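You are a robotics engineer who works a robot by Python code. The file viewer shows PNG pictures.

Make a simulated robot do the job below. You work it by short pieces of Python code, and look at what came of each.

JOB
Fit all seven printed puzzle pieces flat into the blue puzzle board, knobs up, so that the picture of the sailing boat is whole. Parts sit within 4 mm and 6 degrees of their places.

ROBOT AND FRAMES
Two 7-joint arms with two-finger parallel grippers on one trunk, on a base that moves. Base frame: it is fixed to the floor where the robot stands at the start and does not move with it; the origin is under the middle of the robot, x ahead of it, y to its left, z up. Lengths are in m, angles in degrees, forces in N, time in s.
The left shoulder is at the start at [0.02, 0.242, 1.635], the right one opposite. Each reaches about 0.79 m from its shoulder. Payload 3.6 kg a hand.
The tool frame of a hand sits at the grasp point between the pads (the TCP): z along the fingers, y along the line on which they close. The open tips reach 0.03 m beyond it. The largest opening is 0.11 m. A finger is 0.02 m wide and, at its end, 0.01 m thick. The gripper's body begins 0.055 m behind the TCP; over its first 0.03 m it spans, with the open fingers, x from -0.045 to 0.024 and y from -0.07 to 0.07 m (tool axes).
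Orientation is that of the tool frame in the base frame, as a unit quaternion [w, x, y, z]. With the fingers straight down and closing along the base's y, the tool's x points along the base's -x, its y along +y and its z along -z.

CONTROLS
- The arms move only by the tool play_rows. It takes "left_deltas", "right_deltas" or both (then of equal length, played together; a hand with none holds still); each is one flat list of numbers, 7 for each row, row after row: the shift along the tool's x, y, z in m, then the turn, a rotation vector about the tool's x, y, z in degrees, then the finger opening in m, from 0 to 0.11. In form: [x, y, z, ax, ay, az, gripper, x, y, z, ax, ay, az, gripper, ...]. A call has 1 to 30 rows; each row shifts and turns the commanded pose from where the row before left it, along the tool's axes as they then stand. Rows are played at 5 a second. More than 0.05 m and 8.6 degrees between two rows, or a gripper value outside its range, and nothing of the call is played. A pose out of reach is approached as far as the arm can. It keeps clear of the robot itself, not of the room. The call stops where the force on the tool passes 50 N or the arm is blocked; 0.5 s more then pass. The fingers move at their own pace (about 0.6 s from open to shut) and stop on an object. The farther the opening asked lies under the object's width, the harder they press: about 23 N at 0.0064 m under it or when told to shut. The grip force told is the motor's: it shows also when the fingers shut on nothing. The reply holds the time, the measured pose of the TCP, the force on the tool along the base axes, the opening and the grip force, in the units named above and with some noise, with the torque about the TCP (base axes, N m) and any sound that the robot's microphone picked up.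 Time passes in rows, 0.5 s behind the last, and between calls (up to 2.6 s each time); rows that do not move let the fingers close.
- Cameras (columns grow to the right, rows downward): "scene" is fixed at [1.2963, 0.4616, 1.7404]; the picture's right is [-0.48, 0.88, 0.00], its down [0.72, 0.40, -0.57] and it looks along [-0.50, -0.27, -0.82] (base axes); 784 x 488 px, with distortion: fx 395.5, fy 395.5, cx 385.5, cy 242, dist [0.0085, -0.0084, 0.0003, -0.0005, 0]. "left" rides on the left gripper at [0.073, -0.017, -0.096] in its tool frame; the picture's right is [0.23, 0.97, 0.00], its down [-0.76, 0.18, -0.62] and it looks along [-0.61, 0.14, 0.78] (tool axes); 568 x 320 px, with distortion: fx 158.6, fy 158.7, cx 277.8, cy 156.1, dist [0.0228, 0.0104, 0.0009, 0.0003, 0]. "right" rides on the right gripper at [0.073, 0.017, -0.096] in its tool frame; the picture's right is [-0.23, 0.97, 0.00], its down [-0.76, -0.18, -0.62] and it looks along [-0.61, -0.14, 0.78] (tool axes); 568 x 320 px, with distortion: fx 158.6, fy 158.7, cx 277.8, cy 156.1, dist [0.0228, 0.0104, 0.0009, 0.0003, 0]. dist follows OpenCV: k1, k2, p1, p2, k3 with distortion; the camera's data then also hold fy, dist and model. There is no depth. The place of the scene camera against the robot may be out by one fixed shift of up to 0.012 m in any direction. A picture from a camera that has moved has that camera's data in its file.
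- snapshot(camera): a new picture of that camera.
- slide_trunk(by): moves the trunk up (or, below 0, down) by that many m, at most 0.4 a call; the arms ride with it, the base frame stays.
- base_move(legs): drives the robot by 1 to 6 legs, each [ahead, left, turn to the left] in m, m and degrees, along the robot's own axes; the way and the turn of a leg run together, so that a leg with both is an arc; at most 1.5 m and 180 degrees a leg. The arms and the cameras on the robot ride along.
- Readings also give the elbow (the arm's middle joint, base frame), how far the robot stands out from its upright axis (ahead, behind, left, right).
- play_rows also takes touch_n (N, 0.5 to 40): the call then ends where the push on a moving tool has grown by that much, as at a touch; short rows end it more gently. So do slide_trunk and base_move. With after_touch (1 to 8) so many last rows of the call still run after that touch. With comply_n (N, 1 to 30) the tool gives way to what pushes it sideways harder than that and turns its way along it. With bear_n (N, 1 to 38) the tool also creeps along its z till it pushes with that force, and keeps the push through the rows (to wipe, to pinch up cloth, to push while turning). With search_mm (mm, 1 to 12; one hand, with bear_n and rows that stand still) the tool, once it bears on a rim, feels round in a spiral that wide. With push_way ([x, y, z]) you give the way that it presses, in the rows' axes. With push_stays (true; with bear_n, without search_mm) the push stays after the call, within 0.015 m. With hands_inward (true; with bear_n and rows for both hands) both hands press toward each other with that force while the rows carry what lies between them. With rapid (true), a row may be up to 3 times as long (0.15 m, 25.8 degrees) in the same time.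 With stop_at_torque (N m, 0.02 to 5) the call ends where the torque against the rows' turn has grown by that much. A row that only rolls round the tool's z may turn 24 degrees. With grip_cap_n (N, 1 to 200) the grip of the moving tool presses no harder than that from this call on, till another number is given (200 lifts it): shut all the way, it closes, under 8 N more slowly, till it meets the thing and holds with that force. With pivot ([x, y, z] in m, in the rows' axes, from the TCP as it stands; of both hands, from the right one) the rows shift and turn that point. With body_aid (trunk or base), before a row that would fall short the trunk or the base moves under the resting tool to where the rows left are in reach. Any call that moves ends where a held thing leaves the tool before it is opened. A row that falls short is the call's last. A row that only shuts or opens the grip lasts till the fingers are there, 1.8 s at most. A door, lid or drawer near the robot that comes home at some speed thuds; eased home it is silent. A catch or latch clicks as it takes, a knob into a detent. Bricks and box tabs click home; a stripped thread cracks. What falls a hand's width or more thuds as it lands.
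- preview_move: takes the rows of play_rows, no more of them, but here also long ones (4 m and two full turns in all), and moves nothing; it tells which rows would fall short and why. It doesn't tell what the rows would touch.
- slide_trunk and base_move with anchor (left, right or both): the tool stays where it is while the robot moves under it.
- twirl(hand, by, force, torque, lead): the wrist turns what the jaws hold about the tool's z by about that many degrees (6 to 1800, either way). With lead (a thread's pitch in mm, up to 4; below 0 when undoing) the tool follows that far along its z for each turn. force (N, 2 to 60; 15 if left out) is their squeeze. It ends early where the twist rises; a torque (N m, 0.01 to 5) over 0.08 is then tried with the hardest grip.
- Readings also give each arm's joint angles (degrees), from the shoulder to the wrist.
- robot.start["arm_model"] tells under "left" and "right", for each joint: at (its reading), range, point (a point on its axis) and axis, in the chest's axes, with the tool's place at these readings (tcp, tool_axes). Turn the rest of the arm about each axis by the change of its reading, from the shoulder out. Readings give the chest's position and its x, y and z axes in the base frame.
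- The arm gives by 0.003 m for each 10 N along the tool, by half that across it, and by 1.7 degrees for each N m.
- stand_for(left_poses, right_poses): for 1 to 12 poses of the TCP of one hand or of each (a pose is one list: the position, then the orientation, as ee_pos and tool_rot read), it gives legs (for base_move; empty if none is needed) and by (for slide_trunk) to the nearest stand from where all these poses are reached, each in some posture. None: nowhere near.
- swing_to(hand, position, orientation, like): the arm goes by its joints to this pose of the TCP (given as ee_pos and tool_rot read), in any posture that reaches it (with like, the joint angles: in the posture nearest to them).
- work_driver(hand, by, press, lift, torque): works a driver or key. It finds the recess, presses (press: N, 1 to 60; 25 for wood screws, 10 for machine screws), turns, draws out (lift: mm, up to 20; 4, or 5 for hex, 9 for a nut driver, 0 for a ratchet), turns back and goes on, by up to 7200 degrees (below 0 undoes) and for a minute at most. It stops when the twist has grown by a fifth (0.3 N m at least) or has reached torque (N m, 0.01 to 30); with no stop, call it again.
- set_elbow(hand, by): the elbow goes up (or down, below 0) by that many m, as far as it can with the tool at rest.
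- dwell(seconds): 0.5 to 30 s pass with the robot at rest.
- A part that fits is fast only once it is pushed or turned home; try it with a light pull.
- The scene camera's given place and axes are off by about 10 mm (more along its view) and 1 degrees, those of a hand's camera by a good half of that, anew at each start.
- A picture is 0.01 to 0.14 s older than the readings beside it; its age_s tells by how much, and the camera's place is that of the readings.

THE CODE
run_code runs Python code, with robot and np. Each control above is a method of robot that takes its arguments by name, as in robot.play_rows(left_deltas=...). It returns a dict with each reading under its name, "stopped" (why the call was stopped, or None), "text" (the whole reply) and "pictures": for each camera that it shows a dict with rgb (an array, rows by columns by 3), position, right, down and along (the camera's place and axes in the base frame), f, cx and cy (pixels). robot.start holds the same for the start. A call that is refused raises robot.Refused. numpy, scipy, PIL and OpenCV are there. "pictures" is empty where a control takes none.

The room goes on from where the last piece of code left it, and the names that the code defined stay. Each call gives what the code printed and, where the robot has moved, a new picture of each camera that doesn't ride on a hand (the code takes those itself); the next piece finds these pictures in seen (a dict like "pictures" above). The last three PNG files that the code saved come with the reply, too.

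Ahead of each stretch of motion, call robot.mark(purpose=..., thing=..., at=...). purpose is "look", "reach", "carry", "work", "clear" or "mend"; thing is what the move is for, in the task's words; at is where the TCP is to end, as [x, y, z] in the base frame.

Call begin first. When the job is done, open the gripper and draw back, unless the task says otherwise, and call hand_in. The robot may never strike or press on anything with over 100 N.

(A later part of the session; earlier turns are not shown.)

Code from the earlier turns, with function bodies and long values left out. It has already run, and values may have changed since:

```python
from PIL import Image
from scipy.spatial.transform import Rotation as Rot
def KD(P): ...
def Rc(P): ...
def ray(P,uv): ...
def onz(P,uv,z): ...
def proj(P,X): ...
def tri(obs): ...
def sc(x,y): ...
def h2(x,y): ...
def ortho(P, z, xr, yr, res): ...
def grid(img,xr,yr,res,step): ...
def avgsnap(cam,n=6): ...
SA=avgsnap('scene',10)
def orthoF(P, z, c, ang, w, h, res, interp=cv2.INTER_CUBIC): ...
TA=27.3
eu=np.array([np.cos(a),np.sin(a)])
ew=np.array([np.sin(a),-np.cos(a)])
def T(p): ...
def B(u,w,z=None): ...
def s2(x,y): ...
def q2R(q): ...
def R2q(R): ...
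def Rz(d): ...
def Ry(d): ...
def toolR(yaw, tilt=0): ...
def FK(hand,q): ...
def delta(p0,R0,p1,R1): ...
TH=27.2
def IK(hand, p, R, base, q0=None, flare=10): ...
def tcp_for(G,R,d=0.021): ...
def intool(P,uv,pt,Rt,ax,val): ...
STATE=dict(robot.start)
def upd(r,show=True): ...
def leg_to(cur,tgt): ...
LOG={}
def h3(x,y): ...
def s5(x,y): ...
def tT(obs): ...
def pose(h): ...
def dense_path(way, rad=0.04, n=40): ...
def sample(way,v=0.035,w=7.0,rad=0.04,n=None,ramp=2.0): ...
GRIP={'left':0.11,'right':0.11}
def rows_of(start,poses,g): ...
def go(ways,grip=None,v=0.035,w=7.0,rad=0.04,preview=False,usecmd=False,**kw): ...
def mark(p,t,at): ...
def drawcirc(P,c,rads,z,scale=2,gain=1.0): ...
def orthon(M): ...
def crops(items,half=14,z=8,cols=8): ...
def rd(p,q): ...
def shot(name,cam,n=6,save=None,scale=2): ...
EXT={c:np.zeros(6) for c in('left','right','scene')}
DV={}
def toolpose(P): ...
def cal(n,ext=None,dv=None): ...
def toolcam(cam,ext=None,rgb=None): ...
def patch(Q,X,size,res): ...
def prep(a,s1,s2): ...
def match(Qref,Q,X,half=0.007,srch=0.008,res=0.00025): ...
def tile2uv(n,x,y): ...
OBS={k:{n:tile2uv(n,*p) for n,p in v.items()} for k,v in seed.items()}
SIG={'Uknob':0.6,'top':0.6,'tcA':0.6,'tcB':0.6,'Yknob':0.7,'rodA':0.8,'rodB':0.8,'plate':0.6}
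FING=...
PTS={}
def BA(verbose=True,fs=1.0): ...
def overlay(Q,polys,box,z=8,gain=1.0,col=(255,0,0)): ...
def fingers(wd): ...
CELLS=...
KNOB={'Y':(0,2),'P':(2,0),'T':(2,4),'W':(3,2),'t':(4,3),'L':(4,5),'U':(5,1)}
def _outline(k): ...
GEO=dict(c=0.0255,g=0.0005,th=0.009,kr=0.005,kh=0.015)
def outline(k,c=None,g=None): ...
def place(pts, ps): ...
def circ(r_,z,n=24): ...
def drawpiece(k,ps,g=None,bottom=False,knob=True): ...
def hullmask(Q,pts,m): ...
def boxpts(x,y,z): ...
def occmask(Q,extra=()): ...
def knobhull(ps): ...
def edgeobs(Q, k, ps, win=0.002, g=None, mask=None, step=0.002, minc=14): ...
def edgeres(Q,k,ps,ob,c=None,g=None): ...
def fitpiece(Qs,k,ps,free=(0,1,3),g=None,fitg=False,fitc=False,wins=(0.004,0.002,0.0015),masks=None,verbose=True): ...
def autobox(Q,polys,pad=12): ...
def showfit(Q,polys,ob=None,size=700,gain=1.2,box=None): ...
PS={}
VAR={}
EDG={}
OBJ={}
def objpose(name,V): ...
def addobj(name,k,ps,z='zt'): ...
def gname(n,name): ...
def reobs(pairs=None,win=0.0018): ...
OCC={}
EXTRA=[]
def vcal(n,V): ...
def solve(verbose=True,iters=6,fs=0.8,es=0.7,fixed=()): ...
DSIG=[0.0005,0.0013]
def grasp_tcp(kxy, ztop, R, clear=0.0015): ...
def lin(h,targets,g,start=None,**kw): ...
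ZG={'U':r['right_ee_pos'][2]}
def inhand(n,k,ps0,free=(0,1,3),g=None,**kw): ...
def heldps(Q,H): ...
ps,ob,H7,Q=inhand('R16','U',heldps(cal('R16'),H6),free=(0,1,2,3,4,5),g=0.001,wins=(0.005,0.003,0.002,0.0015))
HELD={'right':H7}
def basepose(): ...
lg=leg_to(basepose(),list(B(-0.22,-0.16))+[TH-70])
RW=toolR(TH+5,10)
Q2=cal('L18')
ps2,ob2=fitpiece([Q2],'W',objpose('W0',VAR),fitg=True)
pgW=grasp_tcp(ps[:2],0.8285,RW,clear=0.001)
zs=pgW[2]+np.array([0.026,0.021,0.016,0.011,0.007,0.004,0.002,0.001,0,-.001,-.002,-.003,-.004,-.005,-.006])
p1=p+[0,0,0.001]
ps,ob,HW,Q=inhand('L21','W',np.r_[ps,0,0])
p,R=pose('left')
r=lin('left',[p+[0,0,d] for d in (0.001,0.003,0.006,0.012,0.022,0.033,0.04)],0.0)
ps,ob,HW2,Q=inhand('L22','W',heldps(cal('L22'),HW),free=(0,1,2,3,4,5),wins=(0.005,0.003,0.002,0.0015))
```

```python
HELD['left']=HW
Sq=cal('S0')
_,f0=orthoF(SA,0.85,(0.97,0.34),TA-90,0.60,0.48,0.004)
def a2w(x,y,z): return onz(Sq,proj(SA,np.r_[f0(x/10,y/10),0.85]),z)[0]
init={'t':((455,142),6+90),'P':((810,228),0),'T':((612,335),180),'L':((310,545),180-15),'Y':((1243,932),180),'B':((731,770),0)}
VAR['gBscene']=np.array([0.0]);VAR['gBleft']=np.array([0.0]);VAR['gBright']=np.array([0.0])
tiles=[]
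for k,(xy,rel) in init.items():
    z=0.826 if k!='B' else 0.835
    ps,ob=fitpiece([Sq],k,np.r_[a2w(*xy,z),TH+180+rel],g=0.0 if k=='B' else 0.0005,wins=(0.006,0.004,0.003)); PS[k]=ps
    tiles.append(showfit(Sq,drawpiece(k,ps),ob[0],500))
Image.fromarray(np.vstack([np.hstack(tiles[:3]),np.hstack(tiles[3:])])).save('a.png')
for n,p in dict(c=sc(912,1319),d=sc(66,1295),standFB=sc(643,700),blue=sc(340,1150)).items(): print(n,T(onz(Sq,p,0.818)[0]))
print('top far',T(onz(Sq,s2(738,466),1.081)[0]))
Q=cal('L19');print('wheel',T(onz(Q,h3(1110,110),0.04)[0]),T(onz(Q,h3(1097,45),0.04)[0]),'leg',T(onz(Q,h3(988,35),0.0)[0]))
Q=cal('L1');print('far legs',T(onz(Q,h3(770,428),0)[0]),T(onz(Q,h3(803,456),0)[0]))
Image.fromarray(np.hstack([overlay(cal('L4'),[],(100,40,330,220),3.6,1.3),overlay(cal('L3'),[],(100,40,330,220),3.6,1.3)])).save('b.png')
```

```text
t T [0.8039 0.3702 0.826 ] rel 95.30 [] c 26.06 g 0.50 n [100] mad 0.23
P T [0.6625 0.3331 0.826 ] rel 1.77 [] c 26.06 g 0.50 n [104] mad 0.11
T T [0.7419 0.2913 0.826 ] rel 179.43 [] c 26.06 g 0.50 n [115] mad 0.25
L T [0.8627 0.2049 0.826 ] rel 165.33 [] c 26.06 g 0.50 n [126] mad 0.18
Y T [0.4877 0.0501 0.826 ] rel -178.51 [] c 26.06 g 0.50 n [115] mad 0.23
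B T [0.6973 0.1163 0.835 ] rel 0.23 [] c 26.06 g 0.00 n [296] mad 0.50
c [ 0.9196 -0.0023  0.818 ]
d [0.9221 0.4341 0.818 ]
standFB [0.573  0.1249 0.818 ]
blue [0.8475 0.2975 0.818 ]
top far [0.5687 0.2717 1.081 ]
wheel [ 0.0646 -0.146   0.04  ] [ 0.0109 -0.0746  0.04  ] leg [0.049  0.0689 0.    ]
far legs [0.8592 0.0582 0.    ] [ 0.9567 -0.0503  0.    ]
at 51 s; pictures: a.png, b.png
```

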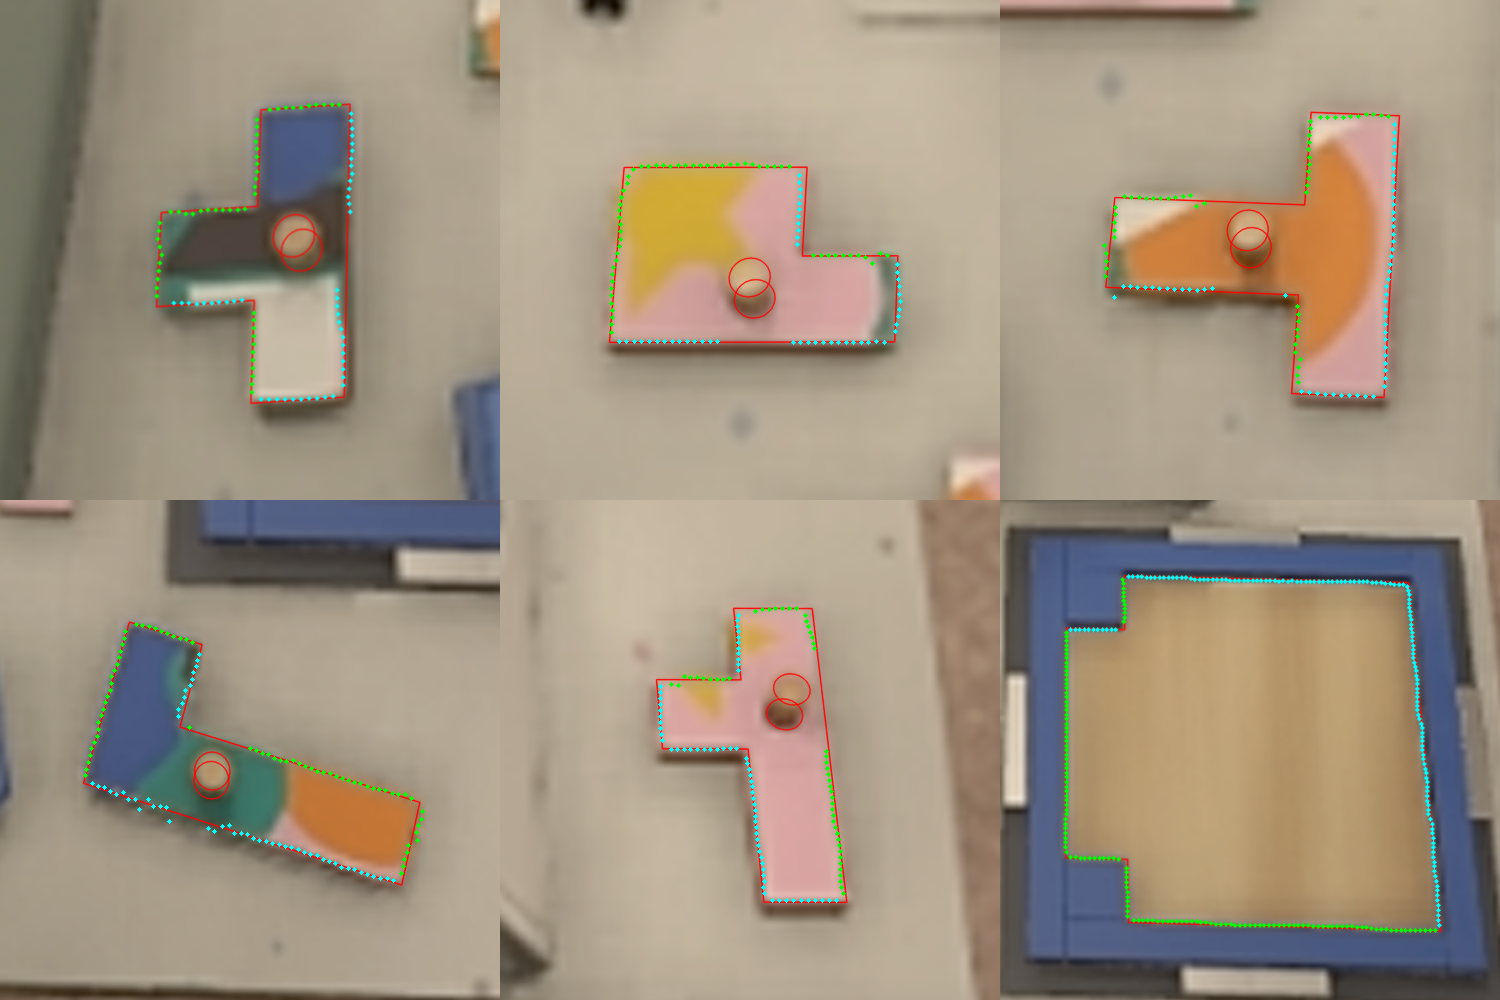

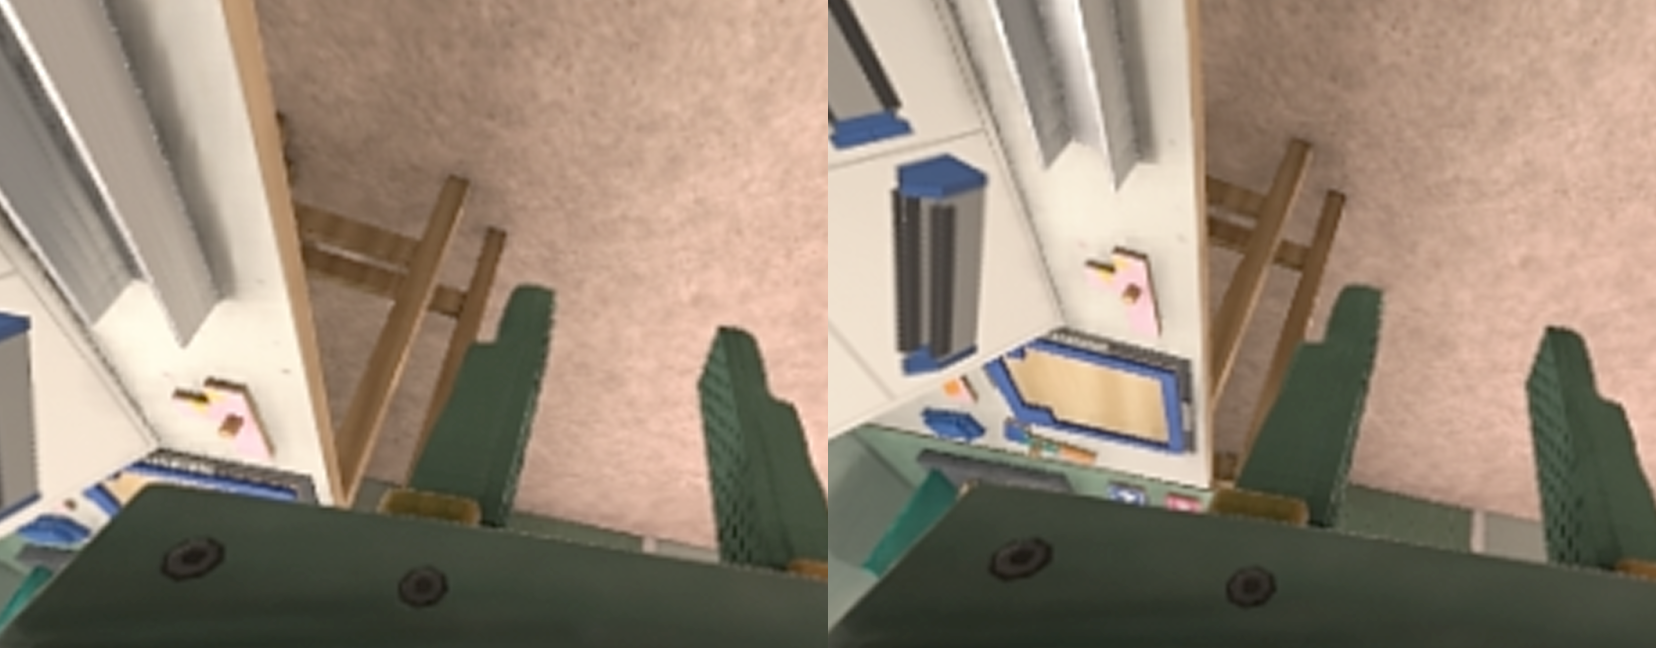

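```python
print(STATE['chest axes'],T(STATE['chest position']))
def asif(p,R,stand):
    # the pose that has the same place against the robot now as (p,R) has from 'stand'
    b=basepose(); M=Rz(b[2]-stand[2]); return M@(np.array(p)-np.r_[stand[:2],0])+np.r_[b[:2],0],M@R
def prev(h,seq,stand=None,g=None):
    s=pose(h); ps=[asif(p,R,stand) if stand is not None else (p,R) for p,R in seq]
    t=robot.preview_move(**{h+'_deltas':rows_of(s,ps,GRIP[h])})['text']; return t
def G(u,w,yaw,tilt,dz=0): R=toolR(TH+yaw,tilt); return grasp_tcp(B(u,w),0.8285+dz,R),R
for u0,w0 in[(0.55,-0.225),(0.60,-0.225),(0.52,-0.225)]:
    s3=np.r_[B(u0,w0),TH-90]; print(u0,w0)
    print(' U ',prev('right',[G(0.5,0.07,-20,15,0.07),G(0.736,0.051,4,15,0.06),G(0.736,0.051,4,15,0.01)],s3))
    pre=[G(0.8,0.2,-90,10,0.06),G(0.75,0.12,-181,10,0.06)]
    print(' W,Y',prev('left',pre+[G(0.71,0.103,-181,10,0.01),G(0.71,0.103,-181,10,0.05),G(0.488,0.05,-180,0,0.05),G(0.488,0.05,-180,0),G(0.6,0.1,-90,0,0.05),G(0.71,0.181,0,0,0.05),G(0.71,0.181,0,0,0.01)],s3))
    print(' far',prev('left',[G(0.742,0.291,0,0,0.05),G(0.742,0.291,0,0),G(0.7,0.2,-90,0,0.05),G(0.658,0.129,-180,0,0.05),G(0.6625,0.333,-100,12,0.04),G(0.6625,0.333,-100,12)],s3))
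    print(' t,L',prev('left',[G(0.804,0.37,-80,15,0.04),G(0.804,0.37,-80,15),G(0.684,0.077,-175,15,0.05),G(0.863,0.205,-15,0,0.05),G(0.863,0.205,-15,0),G(0.632,0.077,-180,0,0.05)],s3))
```

```text
[[0.7376, -0.6734, -0.0496], [0.6743, 0.7385, 0.0001], [0.0366, -0.0335, 0.9988]] [-0.2134 -0.1434  1.3305]
0.55 -0.225
 U  right hand would fall short: row 2, 3 (row 2: the arm would meet the robot's body; short by 0.046 m and 5.0 degrees; the last pose is in reach with the trunk moved by 0.05 m; with body_aid the robot looks for a place from which the rows are in reach)
 W,Y every row is in reach
 far every row is in reach
 t,L every row is in reach
0.6 -0.225
 U  every row is in reach
 W,Y every row is in reach
 far every row is in reach
 t,L every row is in reach
0.52 -0.225
 U  right hand would fall short: row 2, 3 (row 2: the arm would meet the robot's body; short by 0.08 m and 8.0 degrees; the last pose is in reach with the trunk moved by -0.3 m; with body_aid the robot looks for a place from which the rows are in reach)
 W,Y every row is in reach
 far every row is in reach
 t,L every row is in reach
at 51 s; pictures: scene
```

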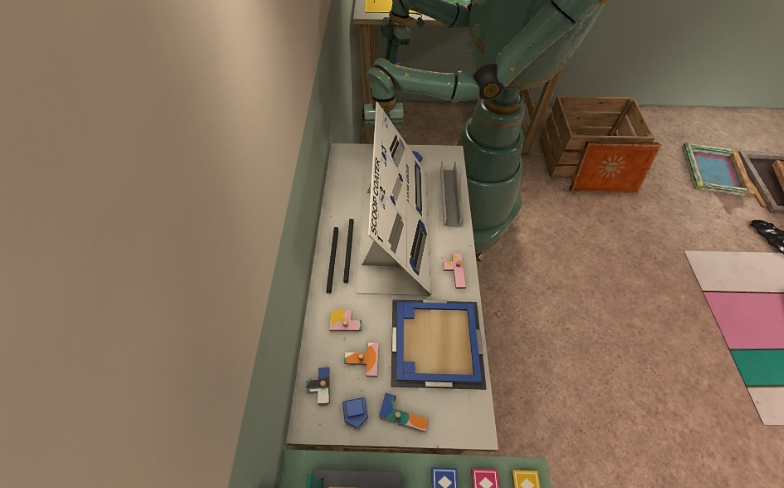

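```python
s3=np.r_[B(0.605,-0.232),TH-90]
mark('carry','W-shaped and U-shaped puzzle pieces',B(0.885,0.105,1.0))
r=upd(robot.slide_trunk(by=0.08))
pl,Rl=asif(B(0.885,0.105,1.005),toolR(TH-181,10),s3); pr,Rr=asif(B(0.60,0.065,1.005),toolR(TH+4,15),s3)
print(T(pl),T(pr))
ways={'left':[(B(0.075,0.17,1.0),toolR(TH-20,10)),(B(0.10,0.085,1.005),toolR(TH-90,10)),(pl,Rl)],'right':[(pr,Rr)]}
go(ways,w=8,preview=True)
```

```text
t 52.6 stopped: None
left T [0.0825 0.2605 0.9808] yaw 5.3 tilt 10.3 F [-0.4, -0.2, 0.1] w 0.0105 g 23.2 elbowT [ 0.052 -0.027  1.17 ] q [34.8, -4.0, -22.6, 63.3, 39.7, -119.7, 136.6]
right T [-0.3153  0.2508  1.0134] yaw -54.4 tilt 15.2 F [0.0, 0.5, 0.1] w 0.0108 g 23.1 elbowT [-0.424 -0.049  1.1  ] q [-3.3, -2.0, 2.1, 120.6, 47.3, -126.7, 28.0]
base T [-0.2185 -0.1623] -69.8 chest [0.028, 0.2371, 1.412] out [0.559, 0.311, 0.299, 0.306]
['stops so far: 1']
[0.1607 0.0573 1.005 ] [-0.1206  0.1181  1.005 ]
23 rows every row is in reach
at 53 s; pictures: scene
```

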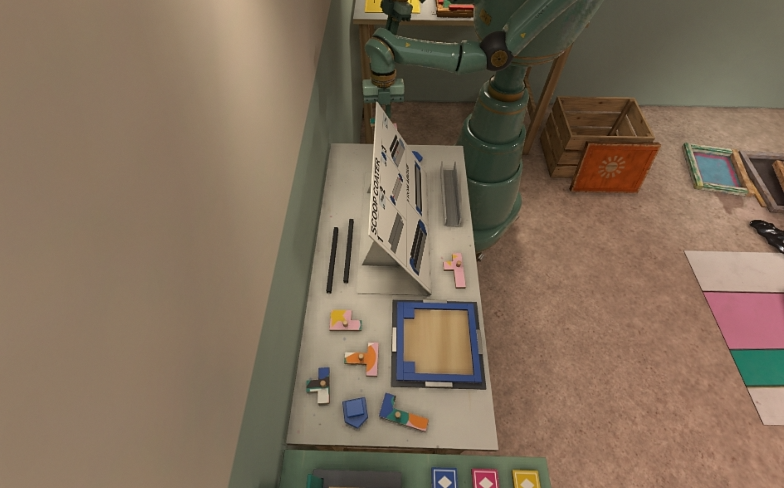

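```python
r=go(ways,w=8)
shot('L23','left');shot('R23','right')
def chk(n,k,h,show=True):
    ps,ob,H,Q=inhand(n,k,heldps(cal(n),HELD[h]),g=0.001 if h=='right' else 0.0007,verbose=False)
    d=H[0]-HELD[h][0]; a=np.degrees(Rot.from_matrix(HELD[h][1].T@H[1]).as_rotvec()[2])
    print(n,k,'shift in hand (mm)',(d*1000).round(1),'turn %.2f'%a,'n',len(ob)); return np.linalg.norm(d)
ok=chk('L23','W','left')<0.0015 and chk('R23','U','right')<0.0015 and r['stopped'] is None
if ok:
    b=basepose(); wps=[np.r_[B(-0.06,-0.37),TH-82],np.r_[B(0.48,-0.345),TH-90],s3]; legs=[]
    for t_ in wps: legs.append(leg_to(b,t_)); b=t_
    print(np.round(legs,3))
    r=upd(robot.base_move(legs=legs))
    shot('L24','left',save='l.png',scale=3);shot('R24','right',save='r.png',scale=3);shot('S24','scene')
    chk('L24','W','left');chk('R24','U','right')
```

```text
t 57.7 stopped: None
left T [0.1629 0.0589 1.0039] yaw -160.9 tilt 10.2 F [0.0, -0.1, -0.1] w 0.0105 g 23.0 elbowT [ 0.244 -0.236  1.195] q [10.6, 47.0, -28.2, 110.8, 88.1, -106.4, -23.3]
right T [-0.1224  0.1187  1.004 ] yaw 23.9 tilt 14.8 F [-0.4, 0.5, 0.3] w 0.0108 g 23.3 elbowT [-0.399 -0.015  1.103] q [6.0, -1.2, -36.0, 108.7, 63.0, -131.8, -4.5]
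base T [-0.2185 -0.1623] -69.8 chest [0.0274, 0.2367, 1.4123] out [0.396, 0.311, 0.539, 0.305]
["left joints allow a turn about the tool's z of: [150.0, -190.0]", "right joints allow a turn about the tool's z of: [10.0, -180.0]", 'stops so far: 1']
L23 W shift in hand (mm) [-0.3  0.3  0.1] turn 1.13 n 74
R23 U shift in hand (mm) [ 0.1  0.2 -0. ] turn 0.20 n 64
[[ -0.163   0.205 -12.2  ]
 [  0.063   0.537  -8.   ]
 [  0.113   0.125   0.   ]]
t 65.3 stopped: None
left T [0.8857 0.1063 1.0044] yaw 178.8 tilt 10.3 F [-0.3, -0.7, -1.0] w 0.0105 g 23.1 elbowT [ 1.066 -0.143  1.196] q [10.6, 47.1, -28.1, 111.0, 88.2, -106.4, -23.1]
right T [0.6001 0.063  1.0058] yaw 3.4 tilt 15.0 F [-0.5, 1.3, -0.2] w 0.0108 g 23.3 elbowT [ 0.385 -0.155  1.103] q [5.9, -1.2, -36.0, 108.7, 62.9, -131.7, -4.5]
base T [ 0.6023 -0.2324] -90.1 chest [0.7259, 0.6761, 1.4108] out [0.395, 0.313, 0.539, 0.305]
['stops so far: 1']
L24 W shift in hand (mm) [-0.5  0.4  0.1] turn 0.61 n 71
R24 U shift in hand (mm) [-0.1 -0.   0. ] turn 0.22 n 69
at 65 s; pictures: scene, l.png, r.png
```

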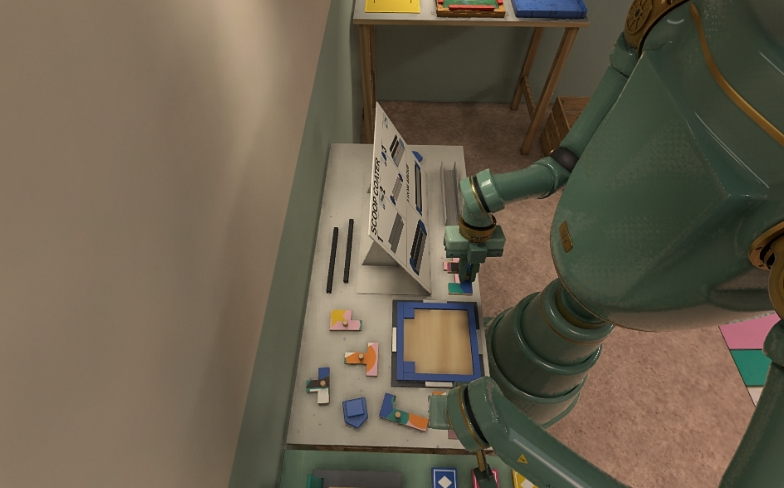

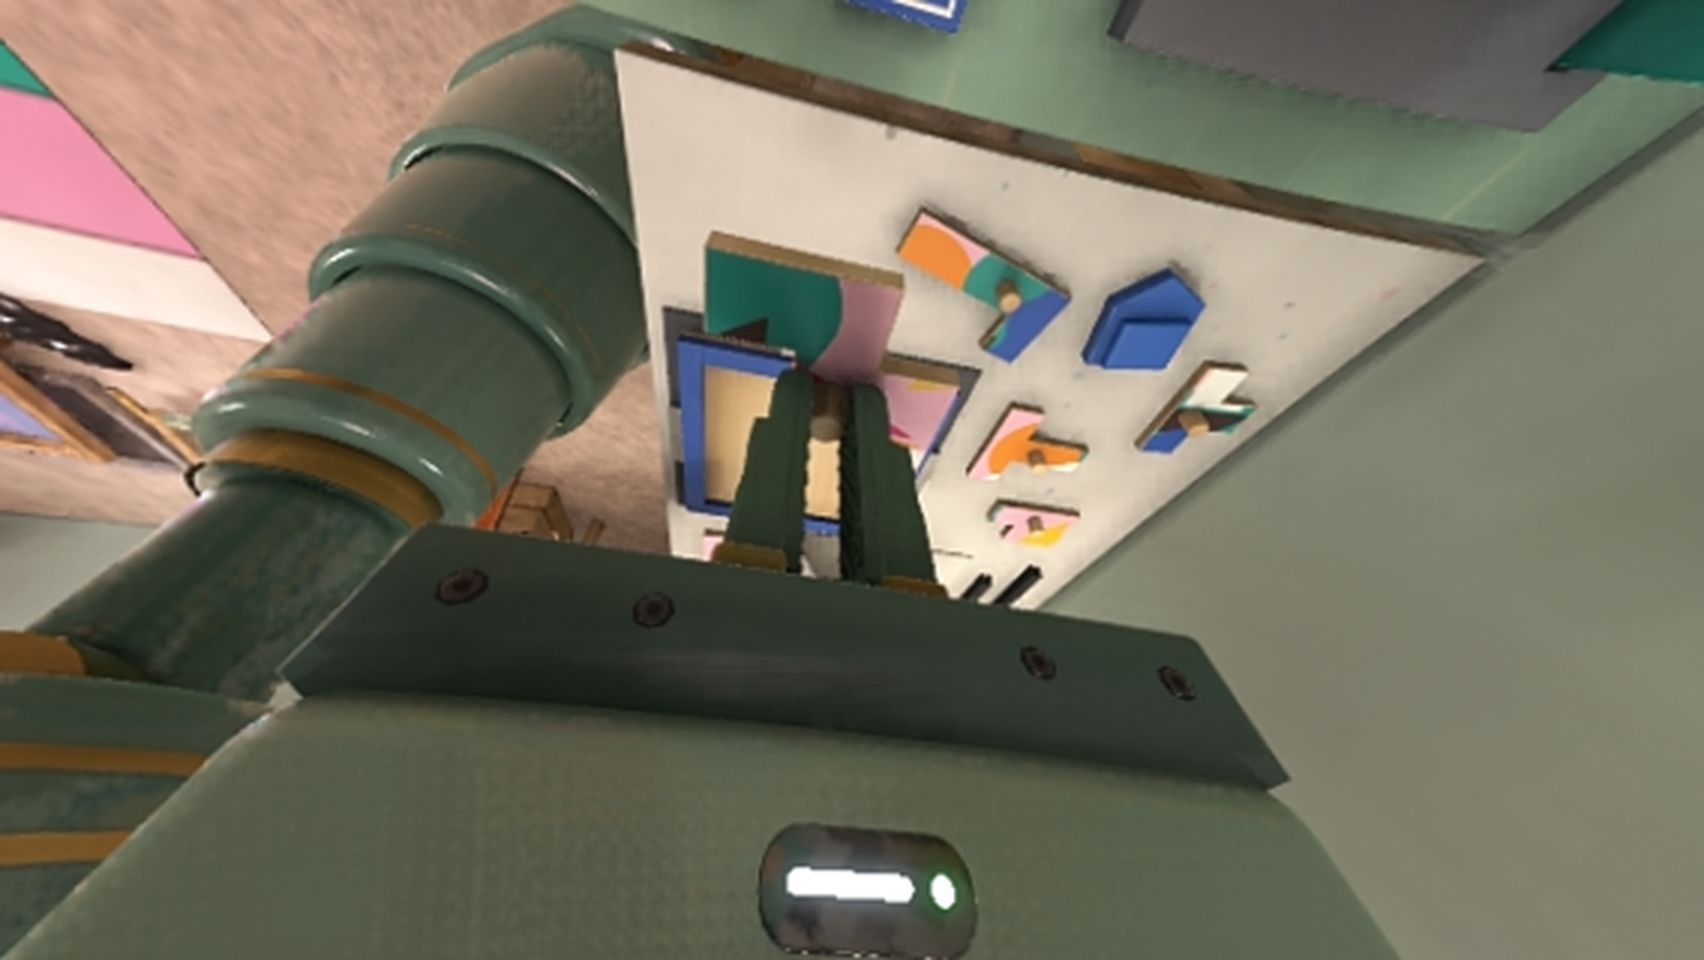

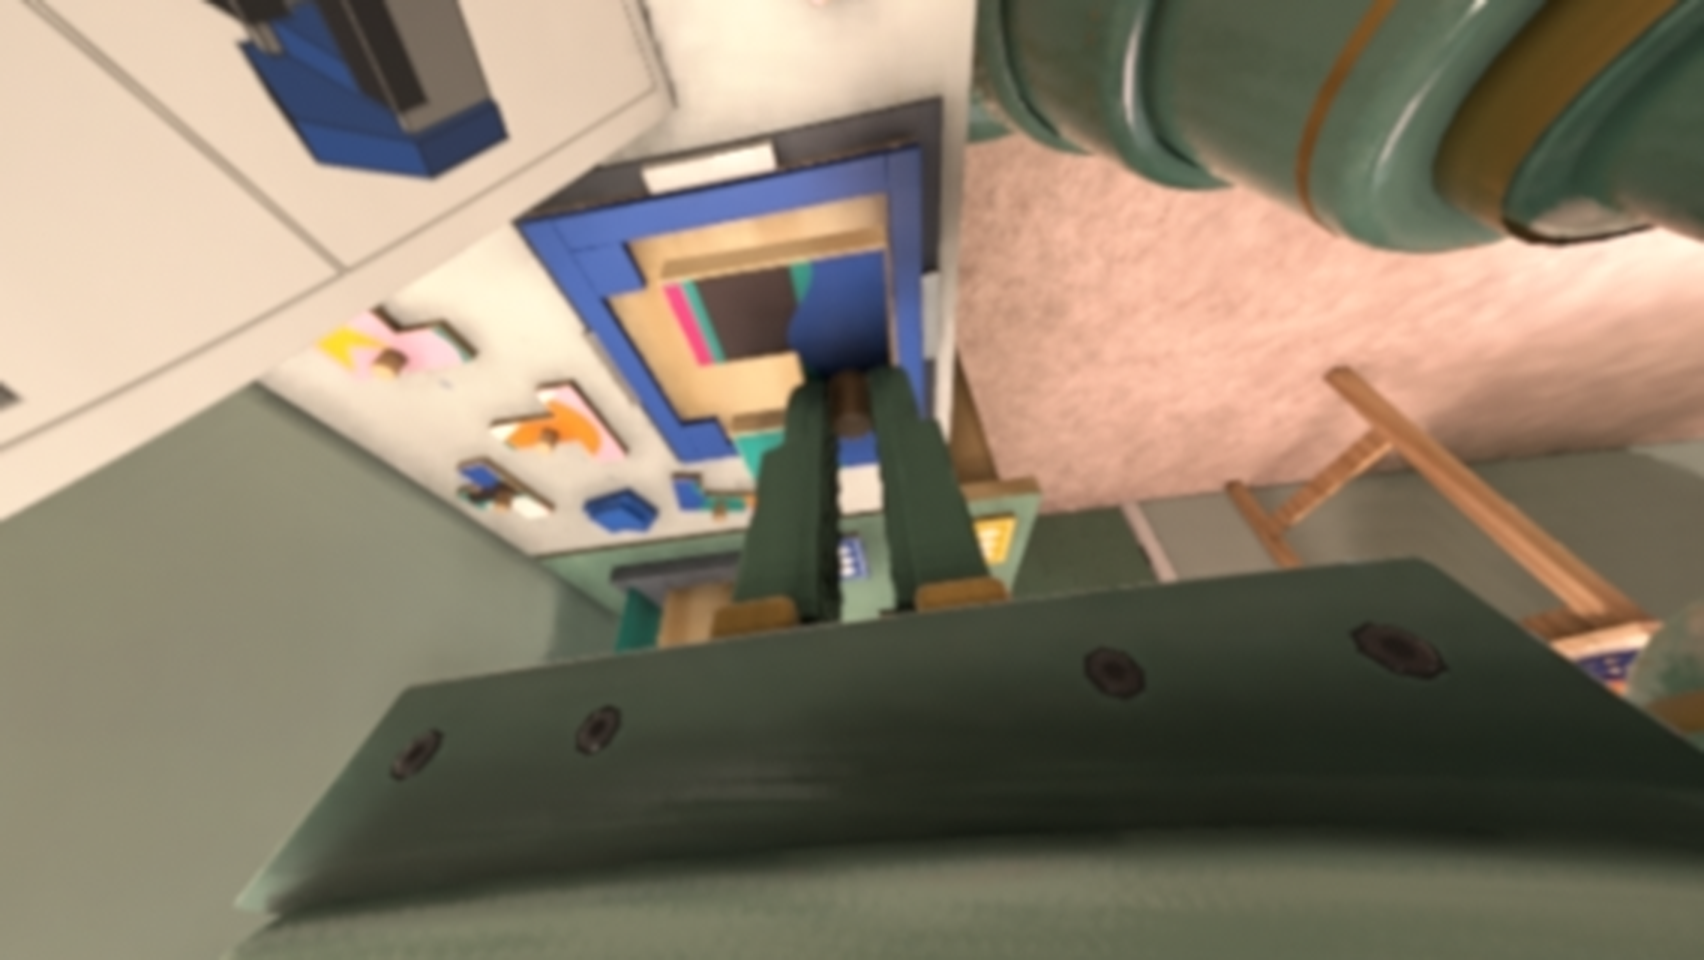

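```python
def cellhulls(k,ps,th=0.010,grow=0.0005):
    c=GEO['c'];H=[]
    for r_,c_ in CELLS[k]:
        x,y=(c_-KNOB[k][1])*c,-(r_-KNOB[k][0])*c; h=c/2+grow
        H.append(place(boxpts((x-h,x+h),(y-h,y+h),(0,-th)),ps))
    return H+[knobhull(ps)]
HOLD={'left':'W','right':'U'}
def setocc(n,extra=()):
    h=LOG[n]['cam']; OCC[n]=list(extra)
    if h!='scene' and HOLD.get(h): OCC[n]+=cellhulls(HOLD[h],heldps(cal(n),HELD[h]))
def objpose(name,V):
    o=OBJ[name]; v=V['O'+o.get('v',name)]
    return np.r_[v[0],v[1],V[o['z']][0],np.degrees(v[2])]
def reobs(pairs=None,win=0.0018):
    for n,name in (pairs or list(EDG)):
        Q=cal(n); ps=objpose(name,VAR); k=OBJ[name]['k']
        extra=([knobhull(ps)] if k!='B' else [])+list(OCC.get(n,[]))
        ob=edgeobs(Q,k,ps,win,VAR[gname(n,name)][0],occmask(Q,extra),step=0.002 if k!='B' else 0.004)
        if name=='Bt': ob=ob[ob[:,5]==0]
        if name=='Bf': ob=ob[ob[:,5]==1]; ob[:,5]=0
        EDG[(n,name)]=ob
import inspect
addobj('Bt','B',PS['B'],'zB'); OBJ['Bf']=dict(k='B',z='zF',v='Bt'); VAR['zF']=np.array([0.826])
for k in 'tPTLY': addobj(k+'0',k,PS[k])
_solve=solve
def solve(verbose=True,iters=6,fs=0.8,es=0.7,fixed=()):
    F=[]
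    def vn(n):
        if LOG[n]['cam']=='scene': return ['Escene']
        VAR.setdefault('D'+n,DV.get(n,np.zeros(6)).copy()); return ['E'+LOG[n]['cam'],'D'+n]
    for k in OBS:
        if len(OBS[k])<2: continue
        if 'P'+k not in VAR: VAR['P'+k]=PTS[k].copy() if k in PTS else tri([(cal(n),uv) for n,uv in OBS[k].items()])[0]
        for n,uv in OBS[k].items(): F.append((vn(n)+['P'+k],lambda V,n=n,k=k,uv=np.array(uv):(proj(vcal(n,V),V['P'+k])[0]-uv)/SIG.get(k,0.35),2,('pt',n)))
    for (n,name),ob in EDG.items():
        if len(ob)<3: continue
        sg=es*(1.3 if LOG[n]['cam']=='right' else 1)*np.where(ob[:,5]>0,1.5,1)
        F.append((vn(n)+['O'+OBJ[name].get('v',name),OBJ[name]['z'],'c',gname(n,name)],lambda V,n=n,name=name,ob=ob,sg=sg:np.nan_to_num(edgeres(vcal(n,V),OBJ[name]['k'],objpose(name,V),ob,V['c'][0],V[gname(n,name)][0]))/sg,0.6,('e',n,name)))
    for c in FING: F.append((['E'+c],lambda V,c=c:(proj(toolcam(c,V['E'+c]),[f[0] for f in FING[c]])-np.array([f[1] for f in FING[c]])).ravel()/(fs*(1.5 if c=='right' else 1)),2,('f',c)))
    for c in EXT: F.append((['E'+c],lambda V,c=c:V['E'+c]/(np.array([.012]*3+[.015]*3) if c=='scene' else np.array([.005,.005,.009]+[.009]*3)),None,None))
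    F+=EXTRA
    names=sorted({a for f in F for a in f[0]})
    for a in names:
        if a[0]=='D': F.append(([a],lambda V,a=a:V[a]/np.array([DSIG[0]]*3+[DSIG[1]]*3),None,None))
    names=[a for a in names if a not in fixed]
    off=dict(zip(names,np.cumsum([0]+[len(VAR[a]) for a in names]))); N=sum(len(VAR[a]) for a in names)
    for it in range(iters):
        H=np.eye(N)*1e-2;b=np.zeros(N)
        for ns,fn,rb,_ in F:
            r0=fn(VAR);w=np.ones(len(r0)) if rb is None else 1/(1+(r0/rb)**2); J=[];ix=[]
            for a in ns:
                if a in fixed: continue
                for j in range(len(VAR[a])):
                    V=dict(VAR);V[a]=VAR[a].copy();V[a][j]+=1e-6;J.append((fn(V)-r0)/1e-6);ix.append(off[a]+j)
            if not J: continue
            J=np.array(J);H[np.ix_(ix,ix)]+=(J*w)@J.T;b[ix]+=(J*w)@r0
        dx=-np.linalg.solve(H,b)
        for a in names: VAR[a]=VAR[a]+dx[off[a]:off[a]+len(VAR[a])]
    for c in EXT: EXT[c]=VAR['E'+c].copy()
    for a in names:
        if a[0]=='D': DV[a[1:]]=VAR[a].copy()
        if a[0]=='P': PTS[a[1:]]=VAR[a].copy()
    GEO['c']=float(VAR['c'][0])
    sd=np.sqrt(np.diag(np.linalg.inv(H)))
    if verbose:
        for a in names:
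            v=VAR[a];s=sd[off[a]:off[a]+len(v)]
            if a[0]=='E' or (a[0]=='D' and a[1:] in SHOWD): print(a,(v[:3]*1000).round(1),np.degrees(v[3:]).round(2),'+-',(s[:3]*1000).round(1),np.degrees(s[3:]).round(2))
            elif a[0]=='O': print(a,T(v[:2]),'rel %.2f'%((np.degrees(v[2])-TH)%360-180),'+-',(s[:2]*1000).round(1),np.degrees(s[2]).round(2))
            elif a[0] not in 'DP': print(a,(v*1000).round(2),'+-',(s*1000).round(2))
        print('; '.join('%s %.2f'%('/'.join(t[1:]),np.median(np.abs(fn(VAR)))) for ns,fn,rb,t in F if t and t[0]!='pt' and (t[1] in SHOWD or t[0]=='f')))
EXTRA[:]=[(['gBleft','gBright','gBscene'],lambda V:np.r_[(V['gBleft']-V['gBright'])/0.0003,(V['gBleft']-V['gBscene'])/0.0005,V['gBleft']/0.002],None,None),(['zB','zF'],lambda V:(V['zB']-V['zF']-0.008)/0.004,None,None)]
setocc('L24');setocc('R24')
OCC['R24'].append(np.array([B(u,w,z) for u in(0.15,0.572) for w,z in((0.123,0.82),(0.275,1.082))]))
pairs=[(n,o) for n in('L24','R24','S0') for o in('Bt','Bf','t0','P0','T0','L0')]+[('S0','Y0'),('L3','Y0'),('L3','Bt'),('L3','Bf'),('L18','W0'),('L19','W0'),('L20','W0'),('R8','U0')]
SHOWD=['L24','R24','L18','L19','L20','L3','S0']
import time;t0=time.time()
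reobs(pairs,0.005);solve(False,iters=4);reobs(pairs,0.003);solve(False,iters=3);reobs(pairs,0.002);solve();print(time.time()-t0)
def showview(n,names,box=None,size=900,extra=[],gain=1.2):
    Q=cal(n); polys=[];ob=[]
    for o in names:
        polys+=drawpiece(OBJ[o]['k'],objpose(o,VAR),g=VAR[gname(n,o)][0]); ob.append(EDG.get((n,o),np.zeros((0,6))))
    return showfit(Q,polys+extra,np.vstack(ob),size,gain,box)
al=['Bt','Bf','t0','P0','T0','L0']
Image.fromarray(np.hstack([showview('L24',al),showview('R24',al)])).save('a.png')
```

```text
DL18 [0.2 0.5 0. ] [ 0.03 -0.01  0.03] +- [0.4 0.3 0.4] [0.07 0.07 0.07]
DL19 [-0.3  0.2 -0.3] [ 0.    0.01 -0.  ] +- [0.3 0.3 0.4] [0.07 0.07 0.07]
DL20 [ 0.  -0.4 -0.2] [-0.  0.  0.] +- [0.3 0.3 0.4] [0.07 0.07 0.07]
DL24 [0.2 0.1 0.3] [-0.04 -0.    0.02] +- [0.5 0.5 0.4] [0.07 0.07 0.06]
DL3 [-0.1 -0.1 -0.1] [ 0.    0.02 -0.02] +- [0.5 0.5 0.5] [0.07 0.06 0.06]
DR24 [-0.1 -0.3 -0.1] [-0.03  0.03 -0.01] +- [0.4 0.4 0.4] [0.07 0.07 0.07]
Eleft [ 2.3 -1.1 -1.8] [ 0.46 -0.04  0.18] +- [0.4 0.4 0.6] [0.08 0.07 0.08]
Eright [-5.9 -1.8 12.2] [-0.1  -0.38  0.18] +- [0.4 0.4 0.6] [0.08 0.08 0.09]
Escene [ 6.7 11.4  3.7] [0.85 0.32 0.06] +- [3.5 3.5 1.4] [0.18 0.19 0.12]
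OBt [0.6951 0.1148] rel 0.20 +- [0.5 0.4] 0.14
OL0 [0.8616 0.2043] rel 165.45 +- [0.5 0.6] 0.25
OP0 [0.6621 0.332 ] rel 1.68 +- [0.5 0.7] 0.51
OT0 [0.7414 0.29  ] rel 179.39 +- [0.5 0.6] 0.36
OU0 [0.275  0.3578] rel -2.36 +- [0.5 0.4] 0.21
OW0 [0.0874 0.2596] rel -173.70 +- [0.4 0.4] 0.15
OY0 [0.4873 0.0504] rel -177.98 +- [0.7 0.5] 0.44
Ot0 [0.8033 0.3691] rel 95.89 +- [0.6 0.8] 0.44
c [25.98] +- [0.07]
gBleft [-0.04] +- [0.35]
gBright [-0.03] +- [0.35]
gBscene [-0.02] +- [0.26]
gleft [0.7] +- [0.07]
gright [0.98] +- [0.08]
gscene [0.87] +- [0.11]
zB [834.09] +- [0.74]
zF [828.3] +- [0.79]
zt [826.36] +- [0.56]
S0/U0 0.27; L24/Bt 0.12; L24/Bf 0.06; L24/t0 0.21; L24/P0 0.13; L24/T0 0.11; L24/L0 0.08; R24/Bt 0.08; R24/Bf 0.06; R24/t0 0.10; R24/P0 0.27; R24/T0 0.13; R24/L0 0.03; S0/Bt 0.17; S0/Bf 0.20; S0/t0 0.14; S0/P0 0.15; S0/T0 0.15; S0/L0 0.15; S0/Y0 0.14; L3/Y0 0.11; L3/Bt 0.10; L3/Bf 0.08; L18/W0 0.16; L19/W0 0.14; L20/W0 0.14; right 0.76; left 0.31
25.595112085342407
at 65 s; pictures: a.png
```

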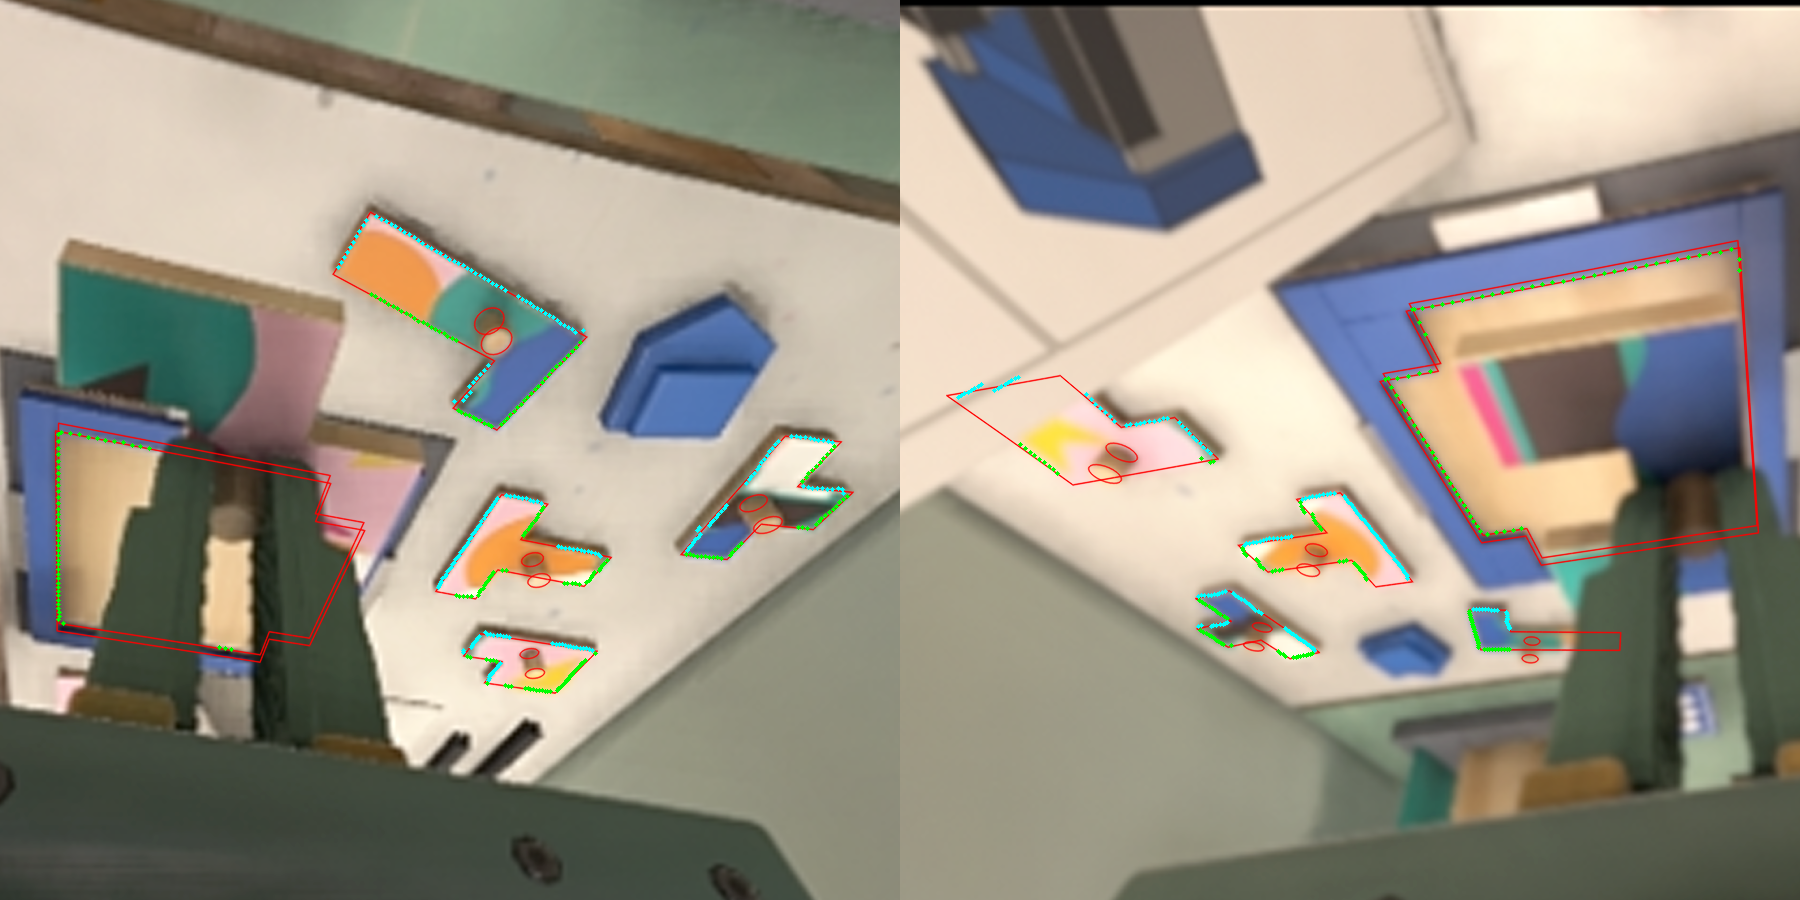

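```python
def cellxy(rc,bp=None):
    bp=objpose('Bt',VAR) if bp is None else bp
    return place([[(rc[1]-2.5)*GEO['c'],-(rc[0]-2.5)*GEO['c']]],bp)[0,:2]
def target(k,bp=None):
    bp=objpose('Bt',VAR) if bp is None else bp
    return np.r_[cellxy(KNOB[k],bp),VAR['zF'][0]+0.008,bp[3]]
def tool_for(ps,H):
    M=Rz(ps[3]); R=M@H[1].T; return ps[:3]-R@H[0],R
def flatH(n,k,ps0,g): 
    ps,ob,H,Q=inhand(n,k,np.r_[ps0[:2],VAR['zt'][0],ps0[3],0,0],g=g); return H
HU=flatH('R15','U',heldps(cal('R15'),H7),0.001); HELD['right']=HU; print(HU[0],H7[0])
chk('R16','U','right');chk('R24','U','right')
HWf=flatH('L21','W',objpose('W0',VAR),0.0007); HELD['left']=HWf; chk('L22','W','left');chk('L24','W','left')
tU=target('U'); off=np.r_[-0.002*eu+0.002*ew,0,0]
hov=tU+off; hov[2]=VAR['zB'][0]+0.008+0.005
p,R=tool_for(hov,HU); print(T(p),T(tU[:3]))
mark('carry','U-shaped puzzle piece',tool_for(tU,HU)[0])
ways={'right':[(p+[0,0,0.05]-np.r_[eu*0.01,0],R),(p,R)]}
go(ways,preview=True,v=0.028)
```

```text
U T [0.1548 0.3434 0.8264] rel -4.52 [0. 0.] c 25.98 g 1.00 n [59] mad 0.13
[ 0.0038 -0.0002  0.0347] [ 0.004  -0.0001  0.0352]
R16 U shift in hand (mm) [ 0.1  0.1 -0. ] turn -0.06 n 59
R24 U shift in hand (mm) [ 0.  0. -0.] turn -0.05 n 61
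W T [0.0871 0.2597 0.8264] rel -173.59 [0. 0.] c 25.98 g 0.70 n [75] mad 0.27
L22 W shift in hand (mm) [-0.7  0.2  0.1] turn 0.65 n 68
L24 W shift in hand (mm) [-0.5  0.4  0.1] turn 0.51 n 70
[0.7266 0.0521 0.8816] [0.7338 0.0497 0.8363]
9 rows every row is in reach
at 65 s; pictures: scene
```

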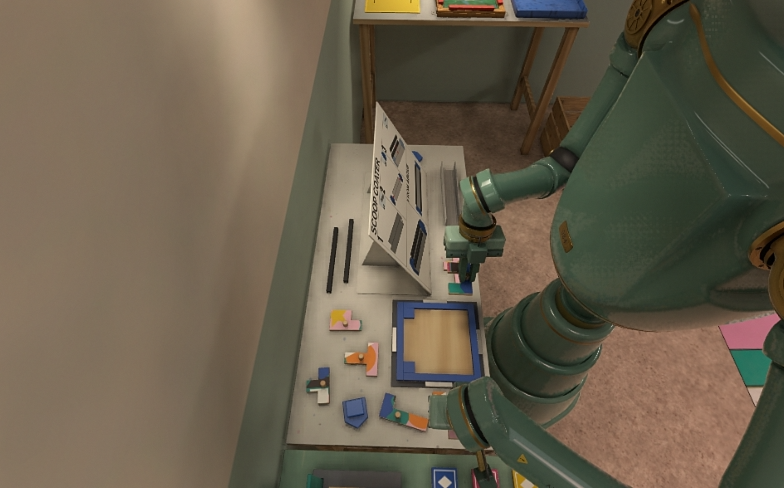

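```python
r=go(ways,v=0.028,rad=0.05)
shot('R25','right',n=8,save='r.png',scale=3);shot('L25','left');shot('S25','scene')
chk('R25','U','right');setocc('R25')
pairs=[('R25',o) for o in('Bt','Bf','t0','T0','L0')]
SHOWD=['R25'];reobs(pairs,0.003);solve(False,iters=2);reobs(pairs,0.002);solve(iters=3)
Q=cal('R25');hp=heldps(Q,HU);print('held',T(hp[:3]),(hp[3]-TH)%360-180,hp[4:],'target',T(target('U')[:3]))
Image.fromarray(showview('R25',['Bt','Bf'],box=(150,10,370,230),size=1300,extra=drawpiece('U',hp,bottom=True))).save('a.png')
```

```text
t 67.5 stopped: None
left T [0.8876 0.1064 1.0045] yaw 178.8 tilt 10.4 F [-0.1, 0.3, 0.3] w 0.0105 g 22.8 elbowT [ 1.066 -0.141  1.194] q [10.6, 47.1, -28.1, 111.0, 88.2, -106.4, -23.1]
right T [0.7273 0.054  0.8803] yaw 5.1 tilt 14.6 F [0.6, 0.1, -1.0] w 0.0108 g 23.0 elbowT [ 0.43  -0.078  1.132] q [23.9, -7.7, -67.1, 65.4, 50.1, -82.5, -10.0]
base T [ 0.6021 -0.2325] -90.1 chest [0.7251, 0.6755, 1.4109] out [0.396, 0.312, 0.54, 0.301]
["right joints allow a turn about the tool's z of: [0.0, -180.0]", 'stops so far: 1']
R25 U shift in hand (mm) [-0.2  0.8  0.1] turn -0.27 n 60
DR25 [ 0.2 -0.5  0.4] [0.01 0.06 0.02] +- [0.4 0.4 0.4] [0.06 0.06 0.07]
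Eleft [ 2.3 -1.2 -1.8] [ 0.45 -0.06  0.17] +- [0.4 0.4 0.6] [0.08 0.07 0.07]
Eright [-6.3 -1.3 11.8] [-0.18 -0.42  0.13] +- [0.4 0.4 0.6] [0.07 0.07 0.07]
Escene [ 7.4 11.   3.7] [0.88 0.35 0.05] +- [3.4 3.3 1.3] [0.17 0.18 0.11]
OBt [0.6952 0.1147] rel 0.23 +- [0.4 0.4] 0.13
OL0 [0.8617 0.2042] rel 165.47 +- [0.5 0.5] 0.24
OP0 [0.6621 0.332 ] rel 1.68 +- [0.5 0.7] 0.51
OT0 [0.7414 0.2898] rel 179.37 +- [0.5 0.6] 0.31
OU0 [0.2751 0.358 ] rel -2.35 +- [0.5 0.4] 0.21
OW0 [0.0874 0.2595] rel -173.70 +- [0.4 0.3] 0.15
OY0 [0.4874 0.0503] rel -177.98 +- [0.7 0.5] 0.44
Ot0 [0.8034 0.3692] rel 95.99 +- [0.6 0.7] 0.42
c [26.] +- [0.07]
gBleft [-0.06] +- [0.33]
gBright [-0.07] +- [0.32]
gBscene [-0.01] +- [0.24]
gleft [0.71] +- [0.07]
gright [0.91] +- [0.07]
gscene [0.89] +- [0.11]
zB [833.83] +- [0.7]
zF [827.74] +- [0.65]
zt [826.06] +- [0.53]
R25/Bf 0.16; R25/t0 0.22; R25/T0 0.26; R25/L0 0.07; right 0.91; left 0.39
held [0.7323 0.0534 0.8462] 0.4562973155572081 [-0.1186  0.214 ] target [0.7339 0.0495 0.8357]
at 68 s; pictures: scene, r.png, a.png
```

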